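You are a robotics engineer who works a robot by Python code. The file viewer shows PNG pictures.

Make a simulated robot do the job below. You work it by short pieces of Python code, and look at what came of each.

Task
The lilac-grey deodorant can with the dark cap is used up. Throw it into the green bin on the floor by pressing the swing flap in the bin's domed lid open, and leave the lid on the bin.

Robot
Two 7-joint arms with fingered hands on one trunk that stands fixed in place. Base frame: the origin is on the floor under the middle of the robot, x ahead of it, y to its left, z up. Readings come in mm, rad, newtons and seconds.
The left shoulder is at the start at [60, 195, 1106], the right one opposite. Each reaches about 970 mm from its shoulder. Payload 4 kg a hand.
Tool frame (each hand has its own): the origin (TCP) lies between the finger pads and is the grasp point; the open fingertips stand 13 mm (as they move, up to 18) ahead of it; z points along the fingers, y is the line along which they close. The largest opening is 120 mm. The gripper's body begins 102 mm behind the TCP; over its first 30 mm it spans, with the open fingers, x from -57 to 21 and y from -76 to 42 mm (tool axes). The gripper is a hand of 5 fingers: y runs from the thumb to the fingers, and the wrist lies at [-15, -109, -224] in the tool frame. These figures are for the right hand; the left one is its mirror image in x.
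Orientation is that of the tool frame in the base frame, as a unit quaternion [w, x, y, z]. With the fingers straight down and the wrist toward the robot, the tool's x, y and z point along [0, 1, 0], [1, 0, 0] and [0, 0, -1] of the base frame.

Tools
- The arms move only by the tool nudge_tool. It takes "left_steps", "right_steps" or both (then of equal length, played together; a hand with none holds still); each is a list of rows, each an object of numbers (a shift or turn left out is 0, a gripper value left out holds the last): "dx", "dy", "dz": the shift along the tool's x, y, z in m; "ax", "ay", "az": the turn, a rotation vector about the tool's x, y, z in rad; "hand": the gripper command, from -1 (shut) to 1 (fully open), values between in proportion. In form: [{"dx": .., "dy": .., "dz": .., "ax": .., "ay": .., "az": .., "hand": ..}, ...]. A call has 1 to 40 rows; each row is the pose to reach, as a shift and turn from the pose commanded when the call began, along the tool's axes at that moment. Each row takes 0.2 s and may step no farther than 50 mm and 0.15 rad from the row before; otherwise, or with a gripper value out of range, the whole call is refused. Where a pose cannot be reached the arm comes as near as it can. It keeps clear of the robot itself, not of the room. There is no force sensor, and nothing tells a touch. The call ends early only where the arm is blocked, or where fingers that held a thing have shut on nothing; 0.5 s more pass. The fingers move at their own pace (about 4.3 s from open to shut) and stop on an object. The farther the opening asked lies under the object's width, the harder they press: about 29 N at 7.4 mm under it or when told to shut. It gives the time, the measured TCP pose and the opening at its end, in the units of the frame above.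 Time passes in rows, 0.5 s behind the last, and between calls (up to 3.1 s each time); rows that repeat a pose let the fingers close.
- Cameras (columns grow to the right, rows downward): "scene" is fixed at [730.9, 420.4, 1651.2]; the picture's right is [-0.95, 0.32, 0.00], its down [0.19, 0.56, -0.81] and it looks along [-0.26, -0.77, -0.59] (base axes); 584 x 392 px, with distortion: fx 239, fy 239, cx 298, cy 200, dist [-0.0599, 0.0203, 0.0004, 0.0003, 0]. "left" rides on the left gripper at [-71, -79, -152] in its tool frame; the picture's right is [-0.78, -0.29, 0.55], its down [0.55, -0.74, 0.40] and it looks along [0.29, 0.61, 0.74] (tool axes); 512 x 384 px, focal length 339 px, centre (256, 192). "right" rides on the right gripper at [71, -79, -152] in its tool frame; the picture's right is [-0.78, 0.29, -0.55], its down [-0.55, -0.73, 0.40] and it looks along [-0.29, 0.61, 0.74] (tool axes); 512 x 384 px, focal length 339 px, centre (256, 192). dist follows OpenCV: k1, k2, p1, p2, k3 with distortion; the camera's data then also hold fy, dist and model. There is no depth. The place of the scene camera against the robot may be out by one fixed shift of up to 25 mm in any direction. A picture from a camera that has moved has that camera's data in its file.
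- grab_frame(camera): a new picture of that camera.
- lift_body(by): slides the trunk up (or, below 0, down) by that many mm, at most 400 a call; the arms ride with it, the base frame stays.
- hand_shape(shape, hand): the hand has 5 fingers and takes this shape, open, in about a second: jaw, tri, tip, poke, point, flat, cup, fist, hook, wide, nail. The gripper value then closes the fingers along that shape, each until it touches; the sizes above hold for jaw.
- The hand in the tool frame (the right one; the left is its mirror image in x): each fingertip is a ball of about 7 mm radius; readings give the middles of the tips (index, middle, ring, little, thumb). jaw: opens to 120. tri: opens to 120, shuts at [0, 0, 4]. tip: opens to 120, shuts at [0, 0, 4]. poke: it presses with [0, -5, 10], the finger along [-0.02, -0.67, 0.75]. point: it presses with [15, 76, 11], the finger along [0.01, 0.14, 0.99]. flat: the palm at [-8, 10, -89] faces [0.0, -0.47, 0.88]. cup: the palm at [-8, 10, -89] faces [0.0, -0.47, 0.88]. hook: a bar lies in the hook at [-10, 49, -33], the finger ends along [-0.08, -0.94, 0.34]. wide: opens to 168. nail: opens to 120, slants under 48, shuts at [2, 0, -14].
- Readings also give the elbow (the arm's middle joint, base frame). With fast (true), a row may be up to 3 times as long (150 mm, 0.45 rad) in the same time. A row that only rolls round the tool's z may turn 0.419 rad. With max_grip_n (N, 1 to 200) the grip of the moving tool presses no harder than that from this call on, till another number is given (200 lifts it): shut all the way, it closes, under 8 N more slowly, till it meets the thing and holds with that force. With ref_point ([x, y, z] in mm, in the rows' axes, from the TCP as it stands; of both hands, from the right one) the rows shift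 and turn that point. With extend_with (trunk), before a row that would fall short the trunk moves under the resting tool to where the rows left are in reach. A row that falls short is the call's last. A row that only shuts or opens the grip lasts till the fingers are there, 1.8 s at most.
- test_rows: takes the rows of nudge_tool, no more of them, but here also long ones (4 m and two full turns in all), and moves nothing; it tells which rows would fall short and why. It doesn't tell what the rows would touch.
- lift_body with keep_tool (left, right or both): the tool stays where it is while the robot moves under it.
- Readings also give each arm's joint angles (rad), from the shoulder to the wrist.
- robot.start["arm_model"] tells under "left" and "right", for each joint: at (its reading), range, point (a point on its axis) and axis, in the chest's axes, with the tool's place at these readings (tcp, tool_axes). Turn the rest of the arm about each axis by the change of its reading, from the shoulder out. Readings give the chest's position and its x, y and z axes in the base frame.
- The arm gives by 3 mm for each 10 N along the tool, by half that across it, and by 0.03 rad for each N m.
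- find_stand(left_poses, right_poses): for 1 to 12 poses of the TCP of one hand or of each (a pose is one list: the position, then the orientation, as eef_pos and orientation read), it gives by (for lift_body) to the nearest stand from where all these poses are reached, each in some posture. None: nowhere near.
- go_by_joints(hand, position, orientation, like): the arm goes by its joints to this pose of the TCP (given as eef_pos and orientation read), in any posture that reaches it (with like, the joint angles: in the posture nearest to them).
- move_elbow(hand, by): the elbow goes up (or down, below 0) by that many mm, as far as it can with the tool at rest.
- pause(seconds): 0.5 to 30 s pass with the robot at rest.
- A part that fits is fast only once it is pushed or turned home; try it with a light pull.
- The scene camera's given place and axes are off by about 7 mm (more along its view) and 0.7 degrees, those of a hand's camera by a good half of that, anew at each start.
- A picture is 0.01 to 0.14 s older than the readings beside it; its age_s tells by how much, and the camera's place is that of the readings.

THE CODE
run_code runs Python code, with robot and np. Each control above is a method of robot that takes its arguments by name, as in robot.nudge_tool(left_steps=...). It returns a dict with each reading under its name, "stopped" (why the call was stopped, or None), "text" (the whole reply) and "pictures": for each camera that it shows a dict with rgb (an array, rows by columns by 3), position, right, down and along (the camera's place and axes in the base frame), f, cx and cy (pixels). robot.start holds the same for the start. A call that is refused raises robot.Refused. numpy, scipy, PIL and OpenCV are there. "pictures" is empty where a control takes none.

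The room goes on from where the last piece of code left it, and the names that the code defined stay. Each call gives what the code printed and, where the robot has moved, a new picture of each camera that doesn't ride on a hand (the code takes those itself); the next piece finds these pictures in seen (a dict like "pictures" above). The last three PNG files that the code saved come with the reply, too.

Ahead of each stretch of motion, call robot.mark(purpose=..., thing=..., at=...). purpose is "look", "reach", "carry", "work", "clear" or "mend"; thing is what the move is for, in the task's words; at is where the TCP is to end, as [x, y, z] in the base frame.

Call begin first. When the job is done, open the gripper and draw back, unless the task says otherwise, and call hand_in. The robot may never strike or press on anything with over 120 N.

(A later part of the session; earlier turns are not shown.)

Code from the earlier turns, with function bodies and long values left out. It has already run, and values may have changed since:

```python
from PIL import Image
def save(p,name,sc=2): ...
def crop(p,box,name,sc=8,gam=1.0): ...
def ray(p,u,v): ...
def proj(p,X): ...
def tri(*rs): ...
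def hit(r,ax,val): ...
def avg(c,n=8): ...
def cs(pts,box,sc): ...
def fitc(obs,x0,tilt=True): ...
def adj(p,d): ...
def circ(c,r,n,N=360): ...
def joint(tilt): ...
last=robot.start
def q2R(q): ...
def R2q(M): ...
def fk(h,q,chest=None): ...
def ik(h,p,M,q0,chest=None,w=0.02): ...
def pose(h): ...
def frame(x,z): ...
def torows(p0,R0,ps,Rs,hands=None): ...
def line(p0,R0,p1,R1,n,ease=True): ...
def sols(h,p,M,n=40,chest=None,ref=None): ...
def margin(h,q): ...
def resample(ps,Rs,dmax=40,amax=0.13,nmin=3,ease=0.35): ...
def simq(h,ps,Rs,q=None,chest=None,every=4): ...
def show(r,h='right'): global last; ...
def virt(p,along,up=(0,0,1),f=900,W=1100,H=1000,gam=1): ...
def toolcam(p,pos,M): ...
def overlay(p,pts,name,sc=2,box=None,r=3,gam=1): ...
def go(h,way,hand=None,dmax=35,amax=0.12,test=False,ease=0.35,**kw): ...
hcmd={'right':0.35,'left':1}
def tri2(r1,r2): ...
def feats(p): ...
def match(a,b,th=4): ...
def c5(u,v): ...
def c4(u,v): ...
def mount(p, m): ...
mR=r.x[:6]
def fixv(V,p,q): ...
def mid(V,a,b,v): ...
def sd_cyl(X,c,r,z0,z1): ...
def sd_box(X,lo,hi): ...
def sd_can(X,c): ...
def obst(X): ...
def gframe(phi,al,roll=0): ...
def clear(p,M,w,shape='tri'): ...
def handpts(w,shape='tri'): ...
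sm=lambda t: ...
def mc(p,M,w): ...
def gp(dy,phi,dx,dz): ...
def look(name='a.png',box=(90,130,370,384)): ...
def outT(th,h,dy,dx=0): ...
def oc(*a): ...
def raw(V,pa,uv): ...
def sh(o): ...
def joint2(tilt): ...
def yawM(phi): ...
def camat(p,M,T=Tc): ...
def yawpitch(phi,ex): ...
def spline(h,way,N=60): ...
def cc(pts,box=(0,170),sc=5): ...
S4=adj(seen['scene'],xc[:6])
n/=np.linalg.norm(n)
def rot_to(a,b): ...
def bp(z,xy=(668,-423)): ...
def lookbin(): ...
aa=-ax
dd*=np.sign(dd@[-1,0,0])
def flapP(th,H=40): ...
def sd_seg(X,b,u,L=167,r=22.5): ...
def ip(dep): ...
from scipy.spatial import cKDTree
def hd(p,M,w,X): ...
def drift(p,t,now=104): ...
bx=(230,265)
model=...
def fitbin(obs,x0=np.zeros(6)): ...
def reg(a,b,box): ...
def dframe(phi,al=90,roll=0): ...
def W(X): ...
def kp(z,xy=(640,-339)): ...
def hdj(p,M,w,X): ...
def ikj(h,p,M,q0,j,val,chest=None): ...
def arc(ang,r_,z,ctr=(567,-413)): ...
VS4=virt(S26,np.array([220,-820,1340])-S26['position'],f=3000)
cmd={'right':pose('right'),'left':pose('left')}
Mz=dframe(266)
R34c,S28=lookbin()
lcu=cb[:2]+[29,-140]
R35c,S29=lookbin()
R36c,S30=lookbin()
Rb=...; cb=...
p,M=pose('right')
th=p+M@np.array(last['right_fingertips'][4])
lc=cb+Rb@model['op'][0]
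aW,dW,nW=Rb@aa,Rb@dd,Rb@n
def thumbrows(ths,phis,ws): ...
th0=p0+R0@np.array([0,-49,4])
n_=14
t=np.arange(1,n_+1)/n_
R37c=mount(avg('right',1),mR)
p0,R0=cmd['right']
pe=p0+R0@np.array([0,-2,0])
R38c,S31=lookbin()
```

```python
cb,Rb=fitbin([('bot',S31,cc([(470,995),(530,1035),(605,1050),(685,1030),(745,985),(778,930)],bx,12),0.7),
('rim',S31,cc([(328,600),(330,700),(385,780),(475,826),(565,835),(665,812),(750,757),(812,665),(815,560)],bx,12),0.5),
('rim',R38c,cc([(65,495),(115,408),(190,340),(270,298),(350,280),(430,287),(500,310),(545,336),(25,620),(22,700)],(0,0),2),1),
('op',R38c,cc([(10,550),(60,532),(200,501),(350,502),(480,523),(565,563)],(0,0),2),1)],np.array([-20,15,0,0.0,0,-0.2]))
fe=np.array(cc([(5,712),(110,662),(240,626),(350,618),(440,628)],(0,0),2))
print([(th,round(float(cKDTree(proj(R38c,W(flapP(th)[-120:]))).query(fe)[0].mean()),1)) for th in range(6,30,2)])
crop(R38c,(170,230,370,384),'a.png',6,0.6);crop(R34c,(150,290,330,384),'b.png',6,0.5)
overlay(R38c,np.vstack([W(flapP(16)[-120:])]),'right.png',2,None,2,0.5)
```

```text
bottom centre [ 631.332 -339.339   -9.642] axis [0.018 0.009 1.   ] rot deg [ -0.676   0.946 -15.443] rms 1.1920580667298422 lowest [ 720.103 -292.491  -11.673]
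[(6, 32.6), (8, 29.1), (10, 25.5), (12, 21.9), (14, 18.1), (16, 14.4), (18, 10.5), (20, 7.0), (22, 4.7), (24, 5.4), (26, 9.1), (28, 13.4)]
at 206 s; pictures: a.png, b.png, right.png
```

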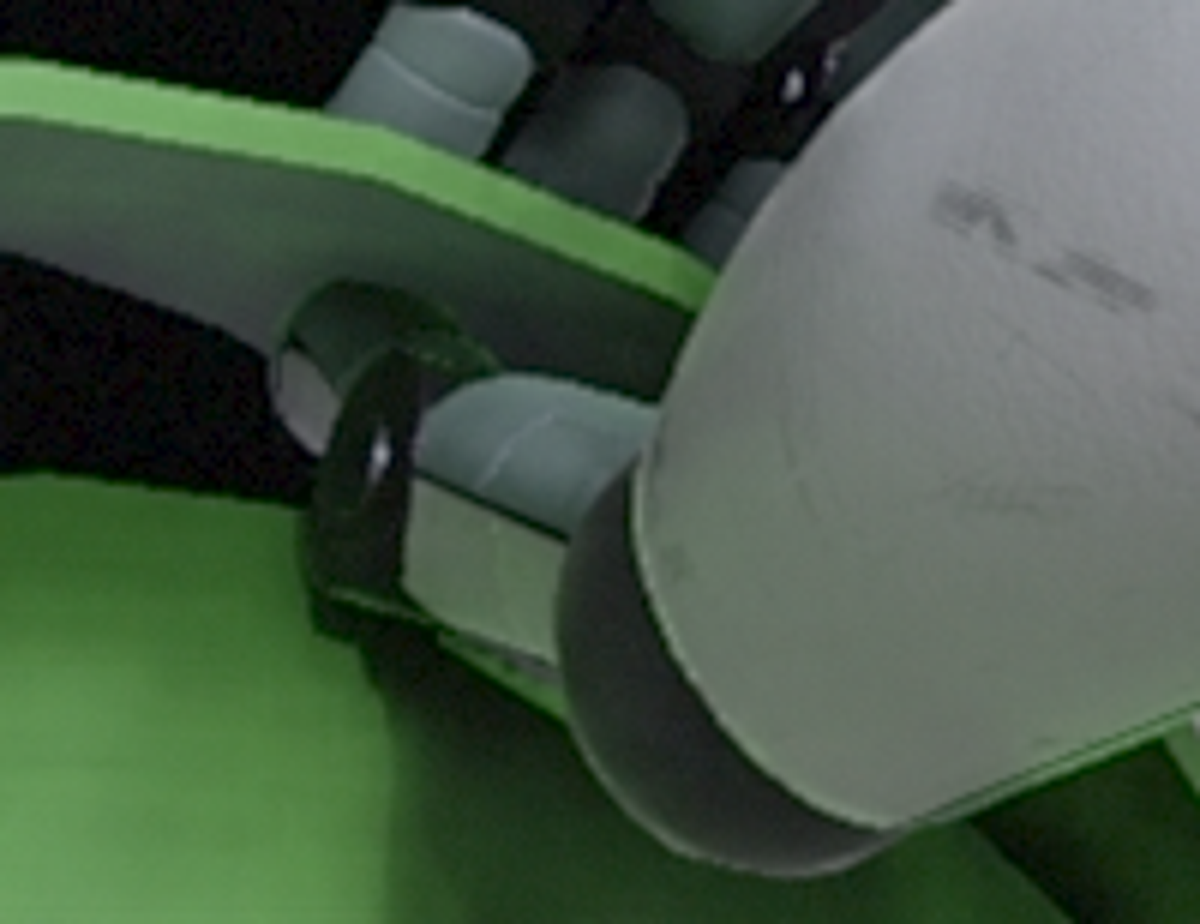

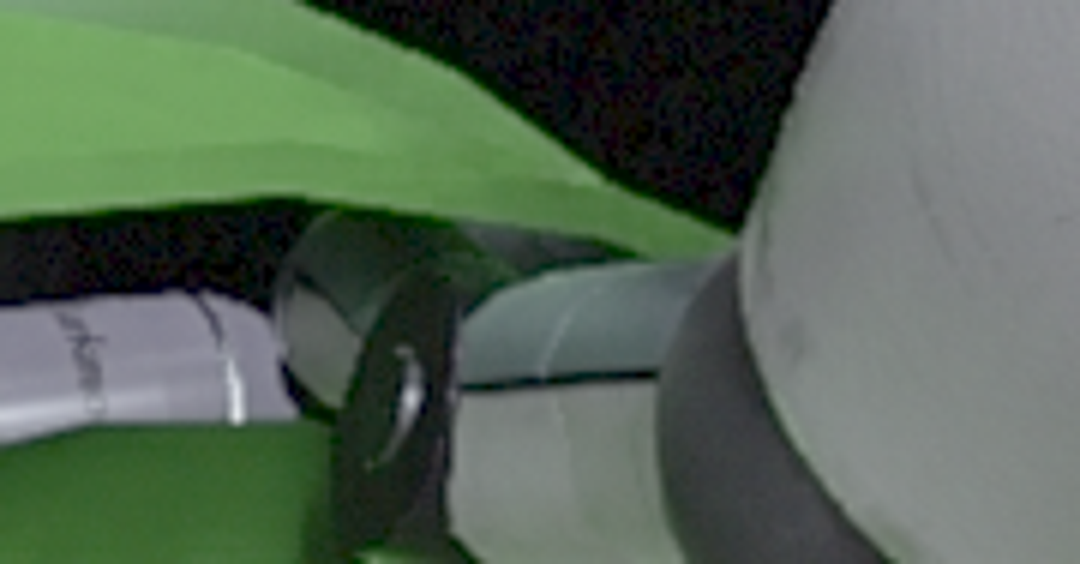

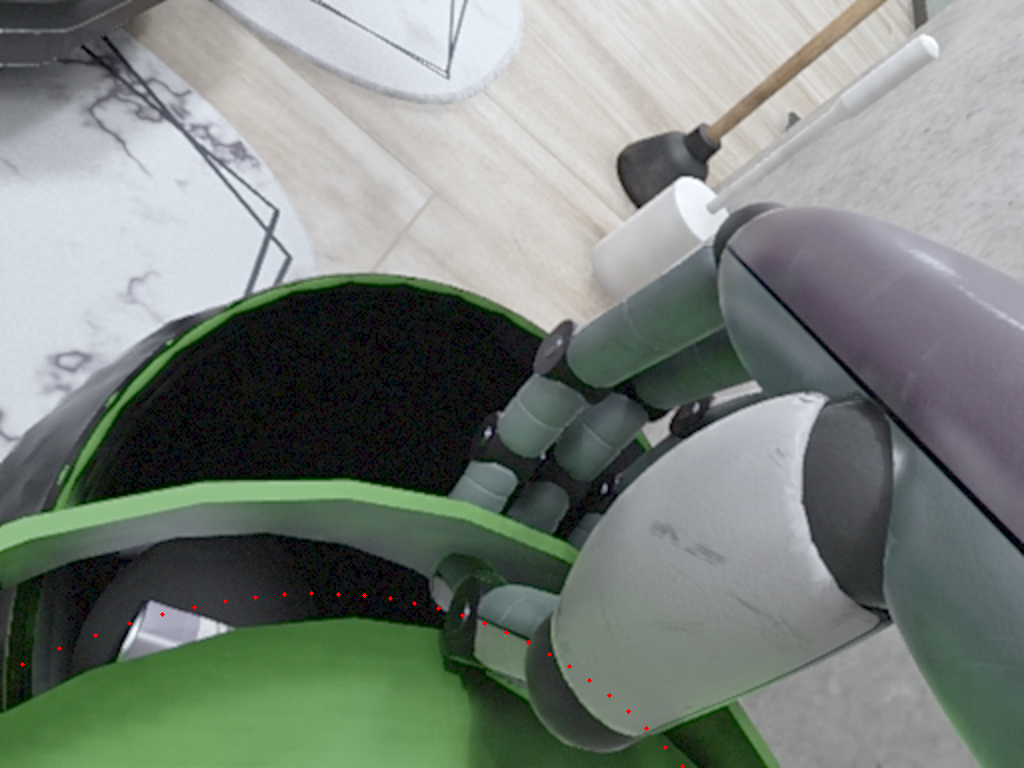

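```python
cmd['right']=(cmd['right'][0],cmd['right'][1]);pa=cmd['right'][0];Mz=dframe(288)
way=spline('right',[(pa+[2,-1,12],dframe(275)),([634,-355,361],dframe(283)),([649,-355,359],Mz),([648,-352,353],Mz),([637,-333,347],Mz)])
ps,Rs=go('right',way,dmax=6,amax=0.07,ease=0.6,test=True)
robot.mark(purpose='mend',thing='green bin',at=[637,-333,349])
go('right',way,dmax=6,amax=0.07,ease=0.6);print(cmd['right'][0],last['right_fingertips'])
R39c,S32=lookbin();crop(S32,(230,265,315,362),'a.png',12,0.55);crop(R39c,(0,0,512,384),'right.png',2,0.5)
```

```text
18 every row is in reach
right fingertips at the last pose, as now bent (base frame): [[629.0, -327.0, 345.0], [644.0, -321.0, 345.0], [660.0, -317.0, 349.0], [674.0, -314.0, 364.0], [638.0, -341.0, 348.0]]
stopped None t 210.3
right [637.5, -334.7, 351.6] [0.001, -0.155, 0.988, -0.004] open 4.5 q [0.508, 1.396, 0.485, 0.709, -0.307, 1.358, -2.087] elb [377.0, -347.7, 747.3]
chest [-1.2, -2.4, 778.6]
[ 637. -333.  347.] [[7.0, 9.1, 3.9], [-10.6, 8.8, 3.7], [-26.9, 4.7, -1.2], [-41.8, 6.7, -15.0], [2.1, -6.7, 3.2]]
at 210 s; pictures: scene, a.png, right.png
```

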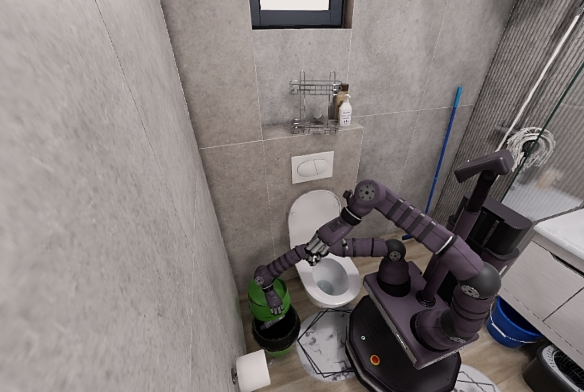

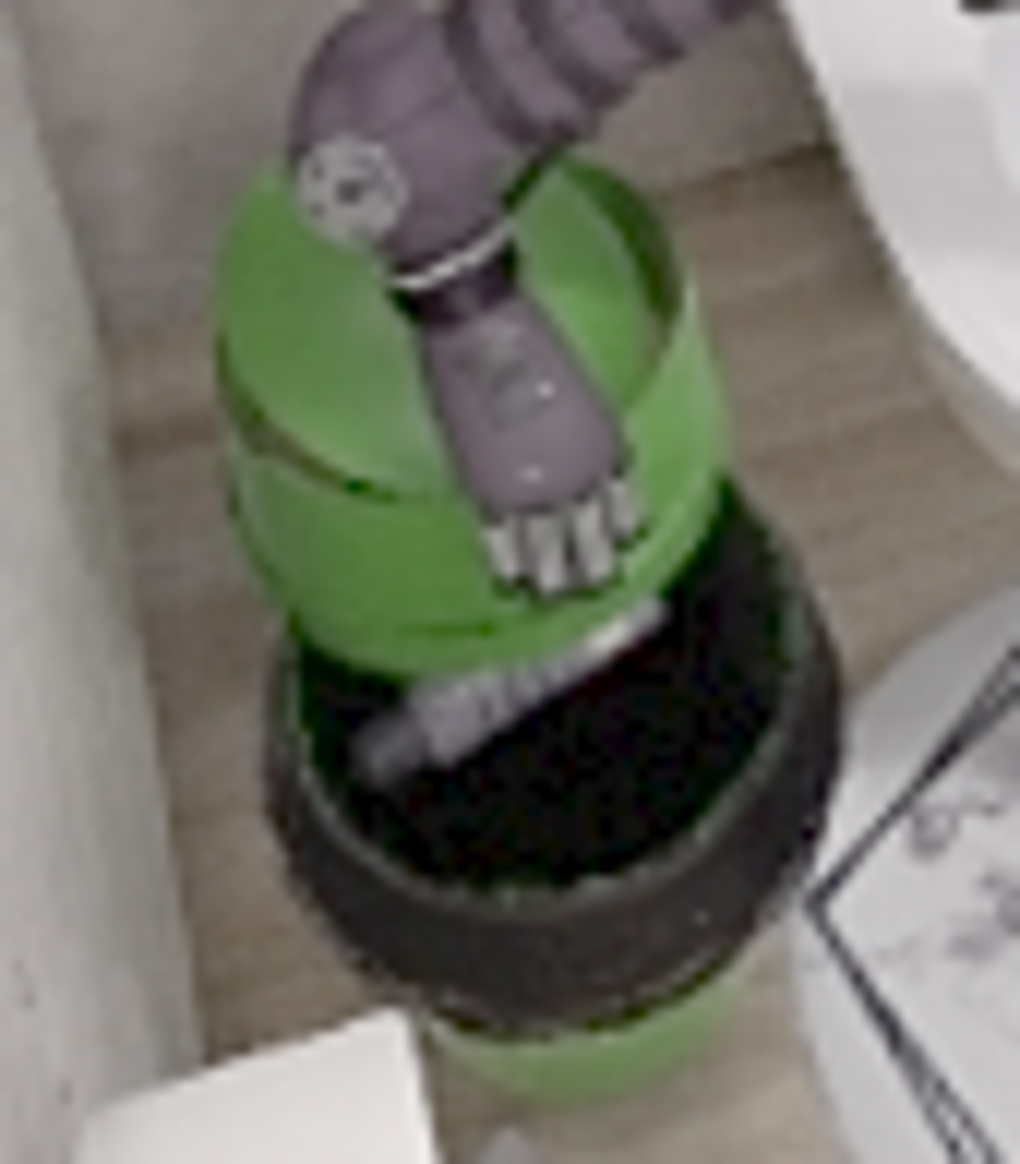

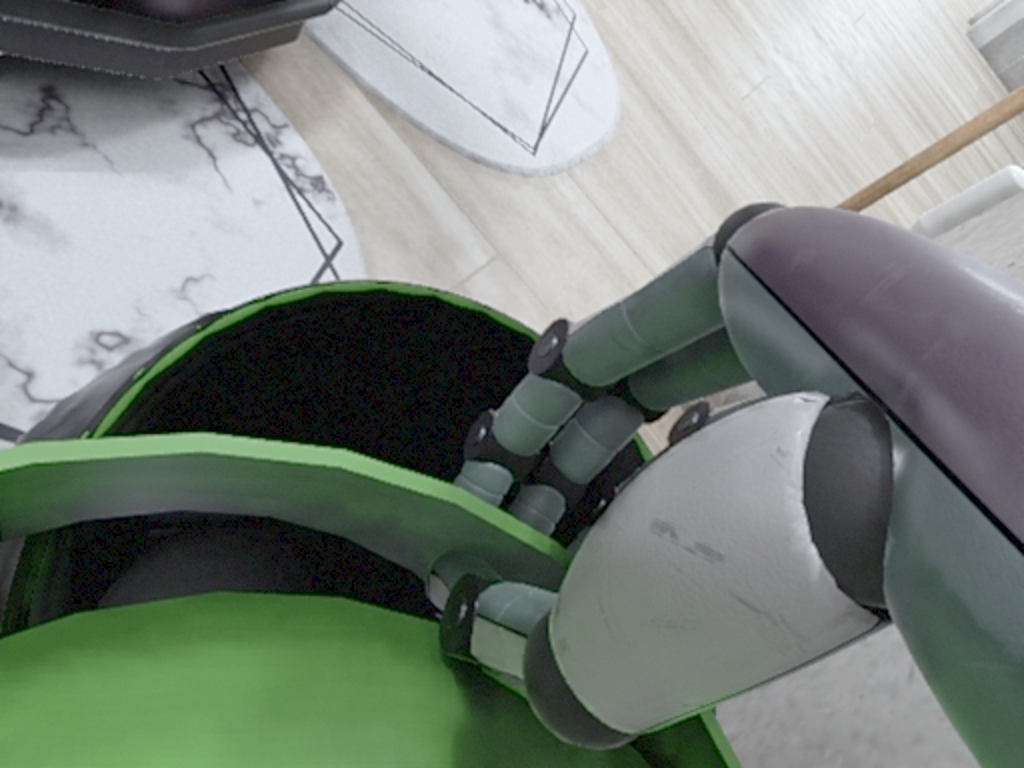

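```python
cb,Rb=fitbin([('bot',S32,cc([(450,1055),(510,1092),(580,1103),(650,1088),(710,1045),(750,995)],bx,12),0.7),
('rim',S32,cc([(292,660),(295,750),(350,835),(440,888),(530,897),(630,875),(720,815),(785,720),(785,610)],bx,12),0.5),
('rim',R39c,cc([(100,430),(150,372),(220,322),(290,295),(360,286),(440,295),(500,318),(535,340),(642,447)],(0,0),2),1),
('op',R39c,cc([(5,468),(45,462),(195,453),(335,466),(460,505),(555,556)],(0,0),2),1)],np.array([-5,45,0,0.0,0,-0.1]))
dW,nW,aW=Rb@dd,Rb@n,Rb@aa
p0,R0=cmd['right'];th0=p0+R0@np.array([0,-9,4]);ws=np.linspace(6,44,10);t=np.clip((np.arange(10)-1)/8,0,1)
ths=[th0+(-10*s-7*s*s)*dW+(-26*s+3*s*s)*nW for s in t]
robot.mark(purpose='clear',thing='green bin',at=[float(v) for v in ths[-1]+[-8,30,4]])
thumbrows(ths,288-4*t,ws)
R40c,S33=lookbin();crop({'rgb':np.hstack([s['rgb'][265:362,235:310] for s in(S32,S33)])},(0,0,150,97),'a.png',10,0.6);crop(R40c,(0,0,512,384),'right.png',2,0.5)
```

```text
bottom centre [ 652.197 -319.211  -10.949] axis [0.02  0.016 1.   ] rot deg [-1.03   1.071 -9.077] rms 1.2443628984806827 lowest [ 730.359 -256.259  -13.55 ]
stopped None t 212.9
right [646.4, -319.7, 325.0] [0.001, -0.12, 0.993, -0.001] open 43.7 q [0.489, 1.477, 0.499, 0.621, -0.307, 1.326, -2.046] elb [380.7, -335.6, 726.2]
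chest [-1.0, -2.4, 778.5]
cmd [ 646.18  -317.02   322.625] [[5.9, 29.0, 4.8], [-10.2, 29.4, 5.2], [-27.3, 29.1, 0.1], [-42.7, 32.5, -15.1], [0.8, -30.3, 3.5]]
at 214 s; pictures: scene, a.png, right.png
```

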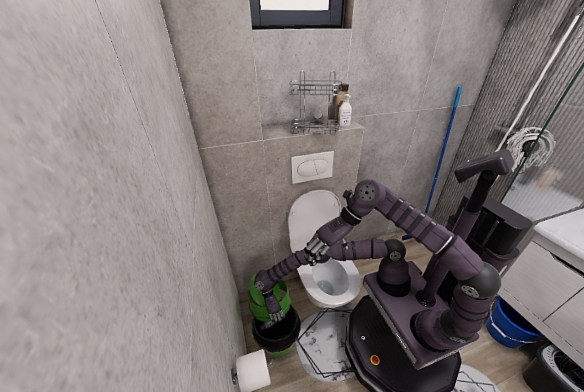

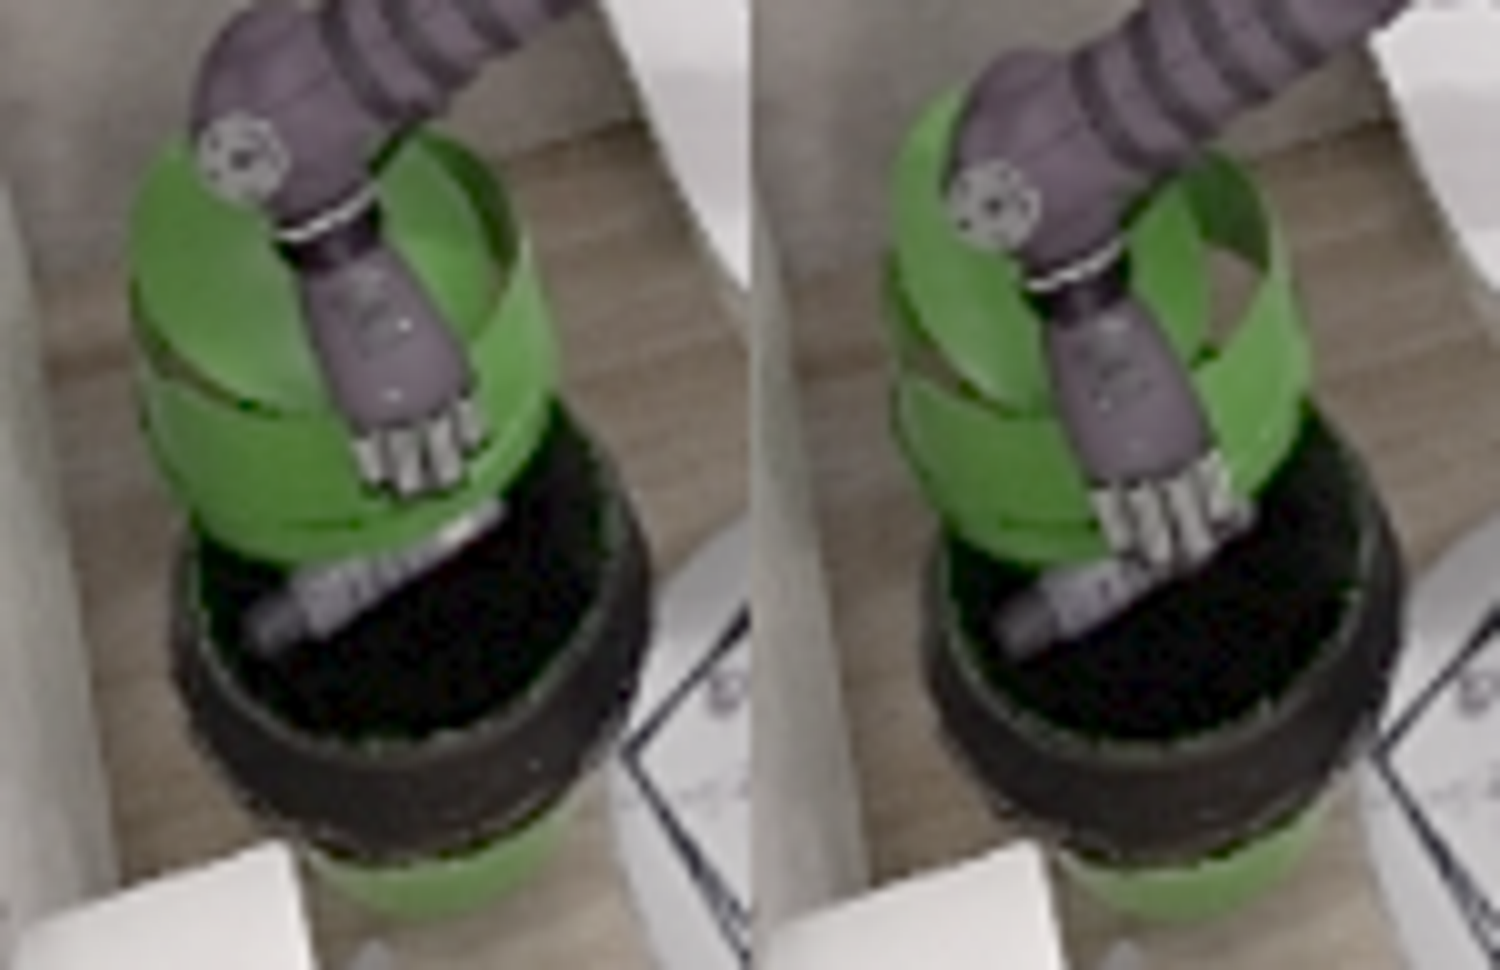

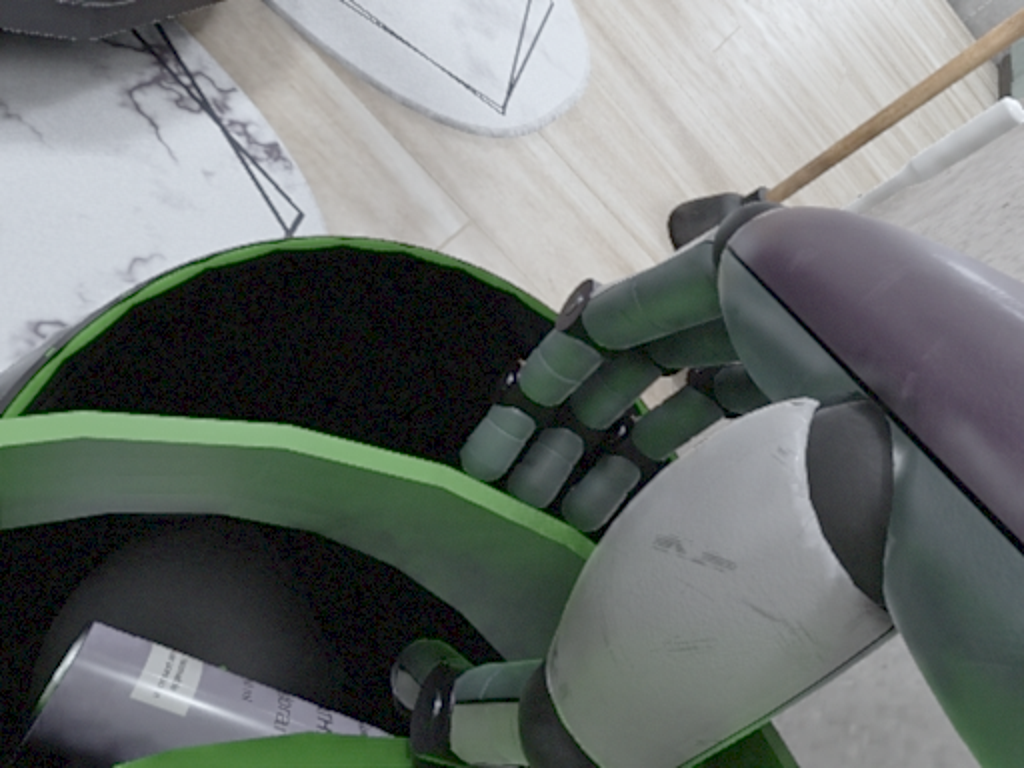

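```python
p0,R0=cmd['right'];pe=p0+[-17,-10,36]
robot.mark(purpose='clear',thing='green bin',at=[620,-335,440])
show(robot.nudge_tool(right_steps=torows(p0,R0,[pe],[R0])));cmd['right']=(pe,R0)
R41c,S34=lookbin();crop({'rgb':np.hstack([s['rgb'][265:362,235:310] for s in(S33,S34)])},(0,0,150,97),'a.png',10,0.6);crop(R41c,(0,0,512,384),'right.png',2,0.5)
mv=reg(S33,S34,(258,325,295,350));print('bin moved px',mv)
if np.abs(mv).max()<0.9:
    p0=pe;ps=[p0+[-9,-3,45],p0+[-12,-4,85]]
    show(robot.nudge_tool(right_steps=torows(p0,R0,ps,[R0]*2)));cmd['right']=(ps[-1],R0)
    R42c,S35=lookbin();crop({'rgb':np.hstack([s['rgb'][255:362,235:310] for s in(S33,S34,S35)])},(0,0,225,107),'a.png',8,0.6);crop(R41c,(0,0,512,384),'b.png',2,0.5);crop(R42c,(0,0,512,384),'right.png',2,0.5)
```

```text
stopped None t 214.7
right [629.3, -330.7, 362.0] [0.002, -0.12, 0.993, -0.002] open 44.0 q [0.536, 1.302, 0.459, 0.878, -0.251, 1.246, -2.028] elb [368.2, -369.4, 782.4]
chest [-1.1, -2.4, 778.5]
bin moved px [-0.05  0.03]
stopped None t 218.1
right [617.1, -332.0, 445.0] [0.002, -0.12, 0.993, -0.002] open 44.1 q [0.546, 1.08, 0.461, 1.089, -0.19, 1.248, -1.976] elb [347.4, -388.2, 851.4]
chest [-1.1, -2.5, 778.5]
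at 219 s; pictures: scene, a.png, b.png, right.png
```

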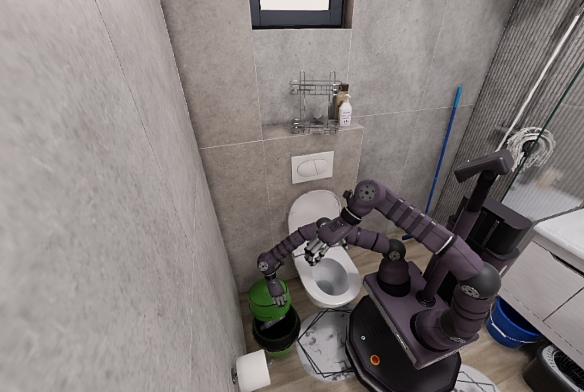

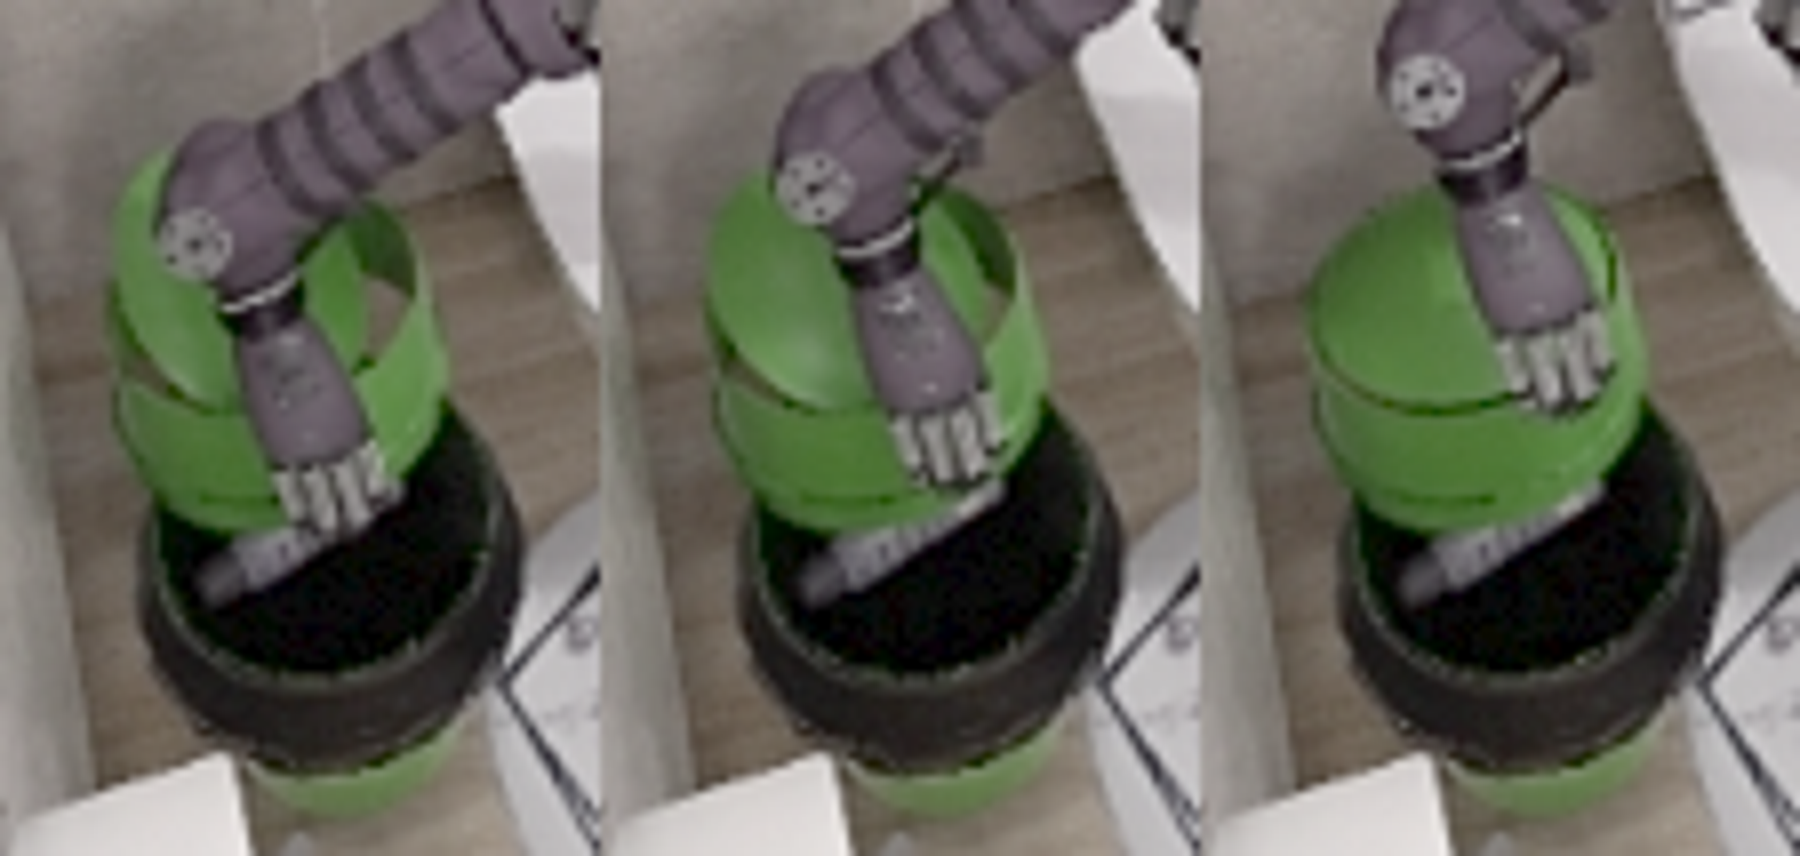

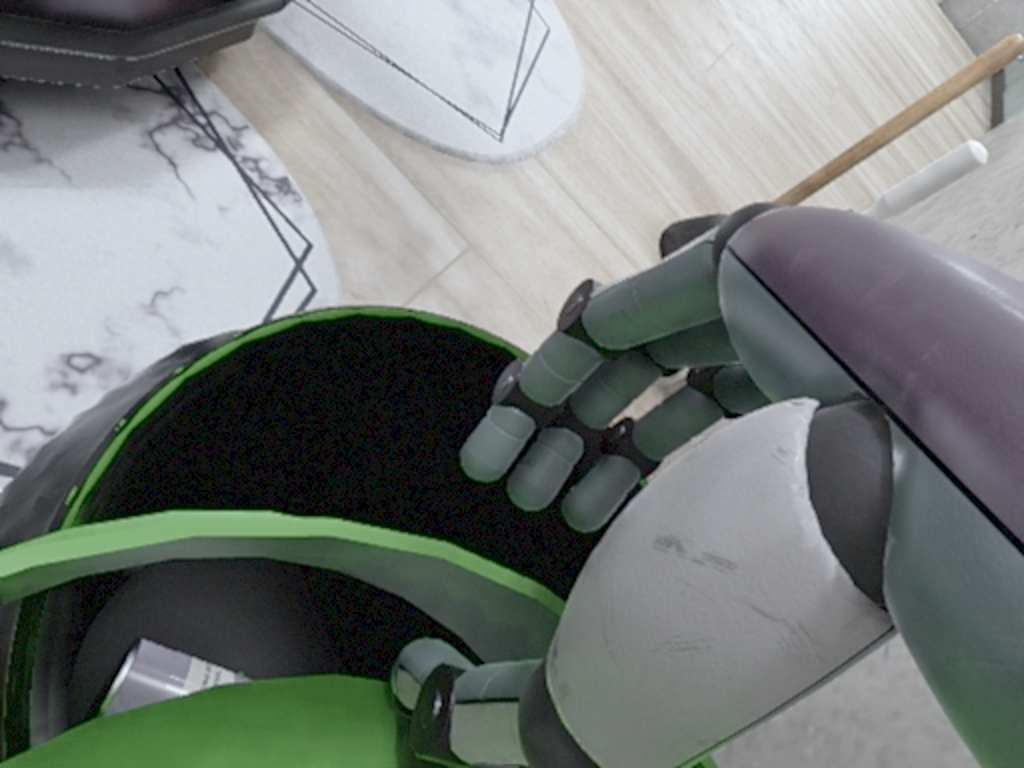

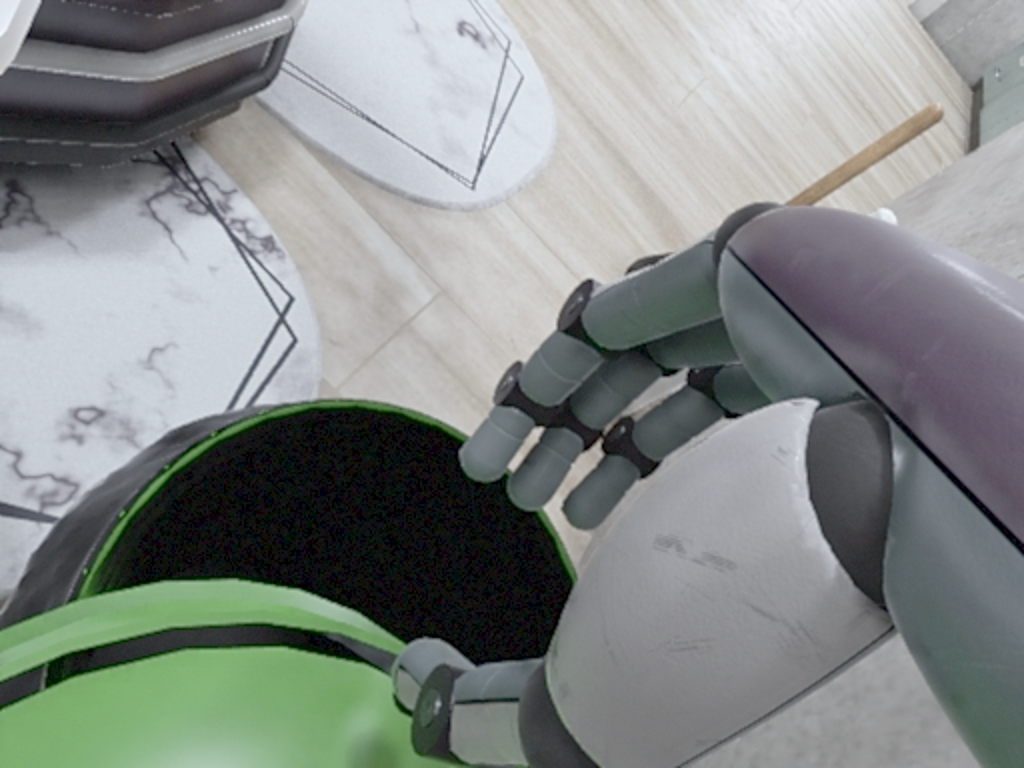

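```python
print('rack feet',[hit(ray(S4,280+u/12,60+v/12),2,1208) for u,v in[(150,880),(670,890),(695,830),(135,815)]])
print('green bottom',[hit(ray(VS4,548,620),1,y) for y in(-780,-800,-830)])
pts=np.vstack([np.linspace([250,-800,1293],[190,-940,1255],12),np.linspace([140,-700,1252],[390,-790,1252],20),np.linspace([140,-700,1403],[390,-790,1403],20),np.linspace([110,-790,1208],[360,-880,1208],20)])
ch=np.array(last['chest position'])+[0,0,330];ims=[]
cand=[([270,-590,1370],gframe(25,20)),([300,-590,1370],gframe(30,30)),([260,-570,1360],gframe(35,25)),([330,-580,1360],gframe(20,25))]
for p_,M_ in cand:
    cm=camat(p_,M_);cm['rgb']=R42c['rgb'];q,e=ik('right',np.array(p_,float),M_,np.array([0.75,-0.5,0.1,1.7,1.7,-1.3,-0.5]),ch);print(cm['position'],q,e);overlay(cm,pts,'a.png',1,None,1);ims.append(np.array(Image.open('a.png')))
Image.fromarray(np.vstack([np.hstack(ims[:2]),np.hstack(ims[2:])])).save('a.png')
q0=np.array(last['right_joint angles'])
for s in np.linspace(0,1,9): a,B_,pp=fk('right',q0+(q-q0)*s,ch);print(a.round(),B_[:,2].round(2),pp[3].round(),pp[5].round())
```

```text
rack feet [array([ 384.3, -774. , 1208. ]), array([ 171.8, -685. , 1208. ]), array([ 126.1, -753.1, 1208. ]), array([ 364.9, -860.8, 1208. ])]
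green bottom [array([ 237.9, -780. , 1294.9]), array([ 229.4, -800. , 1288.9]), array([ 216.8, -830. , 1279.9])]
[ 285.888 -452.778 1484.521] [ 0.703 -0.546  0.291  1.906  1.697 -1.369 -0.313] 8.001594930894086e-05
[ 314.705 -470.685 1503.211] [ 0.656 -0.478  0.261  1.763  1.818 -1.383 -0.556] 3.265141416022787e-05
[ 257.8   -440.647 1484.339] [ 0.603 -0.683  0.183  1.979  1.782 -1.231 -0.524] 7.183586393858179e-05
[ 361.354 -454.485 1484.339] [ 0.681 -0.303  0.42   1.713  1.7   -1.634 -0.29 ] 0.00014472820184372893
[ 621. -330.  774.] [ 0.   -0.01 -1.  ] [ 351. -386. 1181.] [ 661. -430.  998.]
[ 700. -337.  854.] [ 0.2   0.01 -0.98] [ 324. -395. 1236.] [ 641. -448. 1069.]
[ 761. -370.  957.] [ 0.38 -0.   -0.92] [ 291. -397. 1287.] [ 613. -456. 1138.]
[ 787. -426. 1069.] [ 0.54 -0.04 -0.84] [ 251. -391. 1333.] [ 579. -456. 1203.]
[ 768. -495. 1176.] [ 0.67 -0.13 -0.73] [ 207. -378. 1373.] [ 540. -448. 1263.]
[ 704. -561. 1264.] [ 0.75 -0.29 -0.6 ] [ 161. -357. 1406.] [ 497. -432. 1318.]
[ 599. -606. 1325.] [ 0.72 -0.5  -0.48] [ 112. -330. 1430.] [ 452. -409. 1366.]
[ 468. -616. 1355.] [ 0.57 -0.71 -0.42] [  64. -296. 1446.] [ 406. -380. 1407.]
[ 330. -580. 1360.] [ 0.31 -0.85 -0.42] [  17. -258. 1452.] [ 361. -346. 1441.]
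at 219 s; pictures: a.png
```

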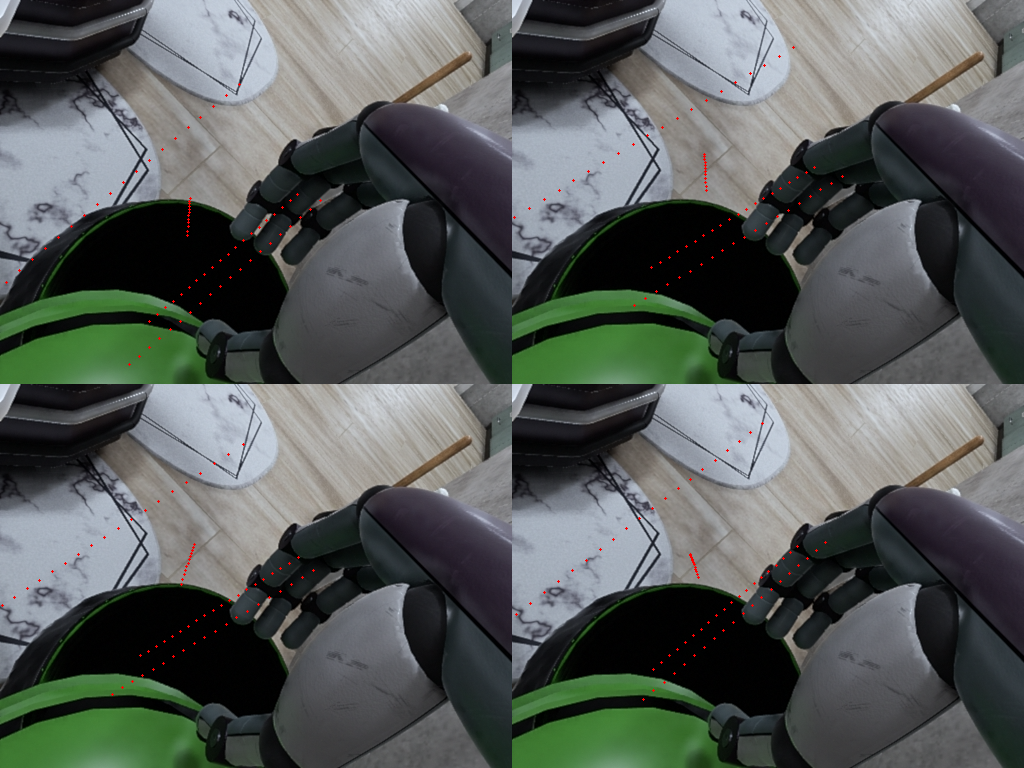

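```python
pv,Mv=np.array([300,-580,1360.]),gframe(30,25)
robot.mark(purpose='mend',thing='green can in the rack',at=[float(v) for v in pv])
show(robot.lift_body(by=330),'both');cmd={'right':pose('right'),'left':pose('left')}
q0=np.array(last['right_joint angles']);q1,e=ik('right',pv,Mv,np.array([0.65,-0.5,0.25,1.85,1.75,-1.35,-0.45]))
p0,R0=cmd['right'];ss=np.linspace(0,1,60);F=[fk('right',q0+(q1-q0)*s) for s in ss];off=p0-F[0][0]
way=[(0.4*(p0+(pv-p0)*s)+0.6*(f[0]+off*(1-s)),f[1]) for s,f in zip(ss,F)][1:];way[-1]=(pv,Mv)
ps,Rs=resample([p0]+[w[0] for w in way],[R0]+[w[1] for w in way],46,0.14,ease=0.2);simq('right',ps,Rs)
rows=torows(p0,R0,ps,Rs,list(np.linspace(-0.27,0.2,len(ps))));print(len(rows),[round(np.linalg.norm([r['ax'],r['ay'],r['az']]),2) for r in rows[::4]])
tx=robot.test_rows(right_steps=rows)['text'];print(tx)
if 'every row' in tx:
    show(robot.nudge_tool(right_steps=rows));cmd['right']=(pv,Mv);hcmd['right']=0.2
    R43c=mount(avg('right',3),mR);crop(R43c,(0,0,512,384),'right.png',2,0.8)
    V43=virt(R43c,[-0.15,-1,-0.45],f=1000,W=1400,H=1100,gam=0.8);save(V43,'a.png',1)
```

```text
stopped None t 223.6
left [482.6, -68.0, 1382.9] [0.0, 0.708, 0.707, 0.001] open 119.7 q [-0.654, 0.339, 0.464, 1.314, -0.873, 1.508, 1.028] elb [170.2, 209.3, 1442.2]
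right [617.3, -333.6, 775.3] [0.001, -0.12, 0.993, -0.001] open 44.1 q [0.536, 1.082, 0.447, 1.082, -0.176, 1.251, -1.983] elb [350.9, -384.5, 1185.6]
chest [-1.6, -4.2, 1107.2]
0 [ 623. -336.  791.] [ 0.57  1.01  0.45  1.16 -0.13  1.16 -1.95] 0.0 elb [ 338. -396. 1202.] wr [ 645. -441. 1015.]
4 [ 644. -353.  860.] [ 0.66  0.77  0.47  1.39  0.09  0.84 -1.83] 0.0 elb [ 286. -416. 1269.] wr [ 587. -463. 1076.]
8 [ 657. -381.  944.] [ 0.8   0.55  0.55  1.57  0.39  0.53 -1.76] 0.0 elb [ 224. -421. 1326.] wr [ 523. -472. 1133.]
12 [ 654. -421. 1037.] [ 1.09  0.36  0.8   1.71  0.86  0.25 -1.86] 0.0 elb [ 155. -417. 1366.] wr [ 458. -466. 1185.]
16 [ 627. -470. 1131.] [ 1.49  0.14  0.95  1.86  2.12  0.33 -2.64] 0.0 elb [  99. -377. 1408.] wr [ 402. -446. 1233.]
20 [ 576. -518. 1214.] [ 1.57 -0.25  0.8   2.06  2.69  0.48 -2.51] 0.0 elb [  90. -255. 1454.] wr [ 358. -417. 1279.]
24 [ 503. -558. 1280.] [ 1.75 -0.67  0.74  2.14  2.86  0.34 -1.96] 0.0 elb [ 123. -117. 1446.] wr [ 328. -387. 1325.]
28 [ 421. -581. 1325.] [ 1.81 -0.91  0.62  2.12  2.86 -0.03 -1.51] 0.0 elb [ 144.  -46. 1416.] wr [ 309. -363. 1372.]
32 [ 338. -584. 1352.] [ 1.82 -1.    0.53  2.05  2.86 -0.42 -1.24] 0.0 elb [ 149.  -20. 1401.] wr [ 295. -348. 1419.]
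34 [ 300. -580. 1360.] [ 1.83 -1.02  0.48  2.01  2.86 -0.61 -1.14] 0.0 elb [ 151.  -15. 1398.] wr [ 290. -345. 1441.]
35 [np.float64(0.1), np.float64(0.53), np.float64(1.02), np.float64(1.53), np.float64(2.07), np.float64(2.6), np.float64(3.11), np.float64(2.7), np.float64(2.27)]
right hand would fall short: row 26 (row 26: joint 7 at its end (1 is at the shoulder); short by 22.0 mm and 5.184 rad; another posture of the arm reaches the last pose; with extend_with the robot looks for a place from which the rows are in reach)
right fingertips at the last pose, as now bent (base frame): [[280.0, -597.0, 1366.0], [277.0, -591.0, 1351.0], [270.0, -582.0, 1338.0], [258.0, -566.0, 1331.0], [330.0, -565.0, 1361.0]]
at 225 s; pictures: scene
```

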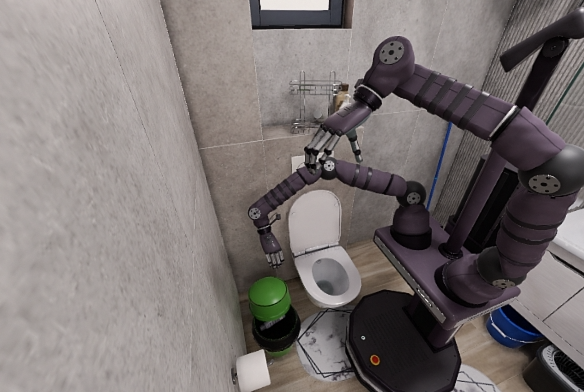

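```python
pm,Mm=np.array([590,-420,960.]),gframe(110,35)
w1=[([610,-350,830],gframe(200,80)),([600,-385,895],gframe(150,58)),(pm,Mm)]
ps,Rs=resample([p0]+[w[0] for w in w1],[R0]+[w[1] for w in w1],46,0.145,ease=0.1);qm=simq('right',ps,Rs,every=3)
ps2,Rs2=resample([pm,[480,-520,1230],pv],[Mm,gframe(62,29),Mv],46,0.14,ease=0.3);simq('right',ps2,Rs2,qm,every=3)
rows=torows(p0,R0,ps,Rs);print([round(np.linalg.norm([r['ax'],r['ay'],r['az']]),2) for r in rows[-5:]])
```

```text
0 [ 617. -335.  780.] [ 0.56  1.04  0.44  1.14 -0.12  1.19 -1.91] 0.0 elb [ 342. -394. 1192.] wr [ 647. -442. 1002.]
3 [ 615. -339.  794.] [ 0.6   0.93  0.4   1.27  0.03  0.98 -1.69] 0.0 elb [ 321. -407. 1222.] wr [ 612. -457. 1013.]
6 [ 613. -344.  809.] [ 0.61  0.81  0.33  1.42  0.18  0.73 -1.45] 0.0 elb [ 300. -410. 1257.] wr [ 573. -459. 1026.]
9 [ 611. -348.  825.] [ 0.55  0.7   0.23  1.58  0.32  0.47 -1.19] 0.0 elb [ 284. -398. 1293.] wr [ 537. -445. 1042.]
12 [ 607. -360.  849.] [ 0.58  0.6   0.21  1.68  0.52  0.31 -1.01] 0.0 elb [ 259. -400. 1318.] wr [ 499. -448. 1056.]
15 [ 603. -376.  878.] [ 0.7   0.51  0.28  1.77  0.77  0.18 -0.91] 0.0 elb [ 226. -410. 1335.] wr [ 460. -450. 1068.]
18 [ 598. -392.  908.] [ 1.16  0.51  0.8   1.91  0.88 -0.11 -0.82] 0.001 elb [ 165. -454. 1325.] wr [ 420. -437. 1076.]
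21 [ 593. -409.  940.] [ 1.53  0.67  1.28  2.1   0.65 -0.54 -0.47] 0.0 elb [ 107. -499. 1283.] wr [ 384. -408. 1075.]
23 [ 590. -420.  960.] [ 1.59  0.74  1.4   2.18  0.6  -0.8  -0.27] 0.0 elb [  96. -511. 1264.] wr [ 373. -384. 1076.]
0 [ 580. -429.  985.] [ 1.63  0.67  1.47  2.21  0.66 -0.85 -0.24] 0.0 elb [  86. -500. 1285.] wr [ 365. -376. 1099.]
3 [ 541. -465. 1081.] [ 1.9   0.49  1.83  2.23  0.98 -1.03 -0.2 ] 0.0 elb [  46. -453. 1348.] wr [ 347. -350. 1187.]
6 [ 494. -507. 1196.] [ 2.09  0.49  2.22  2.09  1.23 -1.39 -0.31] 0.0 elb [  16. -439. 1359.] wr [ 348. -331. 1293.]
9 [ 408. -544. 1282.] [ 2.23  0.54  2.49  2.    1.28 -1.75 -0.37] 0.0 elb [ -15. -432. 1357.] wr [ 324. -327. 1371.]
12 [ 323. -572. 1344.] [ 2.25  0.56  2.57  1.88  1.19 -2.01 -0.43] 0.218 elb [ -23. -433. 1354.] wr [ 316. -350. 1419.]
13 [ 300. -580. 1360.] [ 2.25  0.58  2.57  1.82  1.15 -2.01 -0.48] 0.399 elb [ -25. -435. 1351.] wr [ 314. -369. 1435.]
[np.float64(2.62), np.float64(2.73), np.float64(2.84), np.float64(2.94), np.float64(3.05)]
at 225 s; pictures: none, as the robot has not moved
```

```python
qv=np.array([0.5,0.5,0.28,1.95,0.35,-1.0,-0.5])
def jpath(qa,qb,p0,N=40):
    ss=np.linspace(0,1,N);F=[fk('right',qa+(qb-qa)*s) for s in ss];off=p0-F[0][0];return [(f[0]+off*(1-s),f[1]) for s,f in zip(ss,F)][1:]
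w1=jpath(q0,qv,p0);ps,Rs=resample([p0]+[w[0] for w in w1],[R0]+[w[1] for w in w1],46,0.145,ease=0.1);qm=simq('right',ps,Rs,every=3)
rows=torows(p0,R0,ps,Rs);print([round(np.linalg.norm([r['ax'],r['ay'],r['az']]),2) for r in rows[-5:]])
w2=jpath(qv,q1,w1[-1][0]);ps2,Rs2=resample([w1[-1][0]]+[w[0] for w in w2],[w1[-1][1]]+[w[1] for w in w2],46,0.14,ease=0.3);simq('right',ps2,Rs2,qm,every=3);
```

```text
0 [ 632. -329.  778.] [ 0.54  1.04  0.43  1.14 -0.14  1.13 -1.91] 0.0 elb [ 346. -388. 1194.] wr [ 653. -430. 1005.]
3 [ 673. -323.  792.] [ 0.52  0.95  0.38  1.27 -0.03  0.79 -1.7 ] 0.0 elb [ 336. -386. 1224.] wr [ 633. -417. 1020.]
6 [ 706. -329.  818.] [ 0.49  0.85  0.33  1.39  0.12  0.43 -1.51] 0.0 elb [ 324. -383. 1254.] wr [ 608. -405. 1033.]
9 [ 728. -350.  852.] [ 0.5   0.77  0.32  1.51  0.31  0.09 -1.38] 0.0 elb [ 305. -386. 1280.] wr [ 578. -394. 1045.]
12 [ 734. -384.  894.] [ 0.66  0.7   0.52  1.65  0.4  -0.29 -1.26] 0.0 elb [ 274. -411. 1290.] wr [ 544. -384. 1056.]
15 [ 720. -427.  944.] [ 0.81  0.65  0.69  1.81  0.35 -0.68 -1.01] 0.0 elb [ 242. -431. 1300.] wr [ 508. -375. 1064.]
18 [ 684. -472.  997.] [ 0.91  0.58  0.77  1.95  0.33 -1.04 -0.75] 0.0 elb [ 216. -436. 1316.] wr [ 471. -367. 1072.]
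[np.float64(2.03), np.float64(2.15), np.float64(2.27), np.float64(2.39), np.float64(2.5)]
0 [ 676. -490. 1018.] [ 0.92  0.54  0.79  1.95  0.38 -1.07 -0.73] 0.0 elb [ 207. -432. 1326.] wr [ 468. -372. 1087.]
3 [ 633. -551. 1096.] [ 0.99  0.38  0.82  1.94  0.57 -1.14 -0.64] 0.0 elb [ 170. -410. 1366.] wr [ 451. -387. 1145.]
6 [ 556. -604. 1187.] [ 1.07  0.14  0.84  1.92  0.86 -1.19 -0.52] 0.0 elb [ 124. -363. 1412.] wr [ 423. -397. 1221.]
9 [ 457. -627. 1270.] [ 1.11 -0.15  0.75  1.9   1.25 -1.16 -0.42] 0.0 elb [  75. -284. 1448.] wr [ 382. -392. 1306.]
12 [ 365. -613. 1326.] [ 1.06 -0.4   0.57  1.88  1.63 -1.13 -0.43] 0.0 elb [  27. -211. 1458.] wr [ 334. -372. 1382.]
15 [ 300. -580. 1360.] [ 0.97 -0.58  0.43  1.87  1.9  -1.19 -0.46] 0.0 elb [ -17. -166. 1450.] wr [ 290. -345. 1441.]
at 225 s; pictures: none, as the robot has not moved
```

```python
go('right',w1,dmax=46,amax=0.145,ease=0.1,hand=0.0)
if np.linalg.norm(pose('right')[0]-cmd['right'][0])<10:
    go('right',w2,dmax=46,amax=0.14,ease=0.3,hand=0.2)
R43c=mount(avg('right',3),mR);crop(R43c,(0,0,512,384),'right.png',2,0.8)
V43=virt(R43c,[-0.15,-1,-0.45],f=1000,W=1400,H=1100,gam=0.8);save(V43,'a.png',1)
```

```text
stopped None t 233.3
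right [684.3, -470.1, 1000.6] [0.309, 0.818, 0.418, 0.245] open 58.3 q [0.909, 0.6, 0.792, 1.939, 0.333, -1.044, -0.784] elb [216.8, -437.1, 1314.4]
chest [-2.5, -3.0, 1109.2]
stopped None t 237.6
right [301.2, -577.9, 1361.7] [0.27, 0.729, -0.42, 0.469] open 72.1 q [1.037, -0.592, 0.487, 1.876, 1.923, -1.175, -0.452] elb [-10.4, -155.9, 1450.2]
chest [-3.0, -2.8, 1108.6]
at 238 s; pictures: scene, right.png, a.png
```

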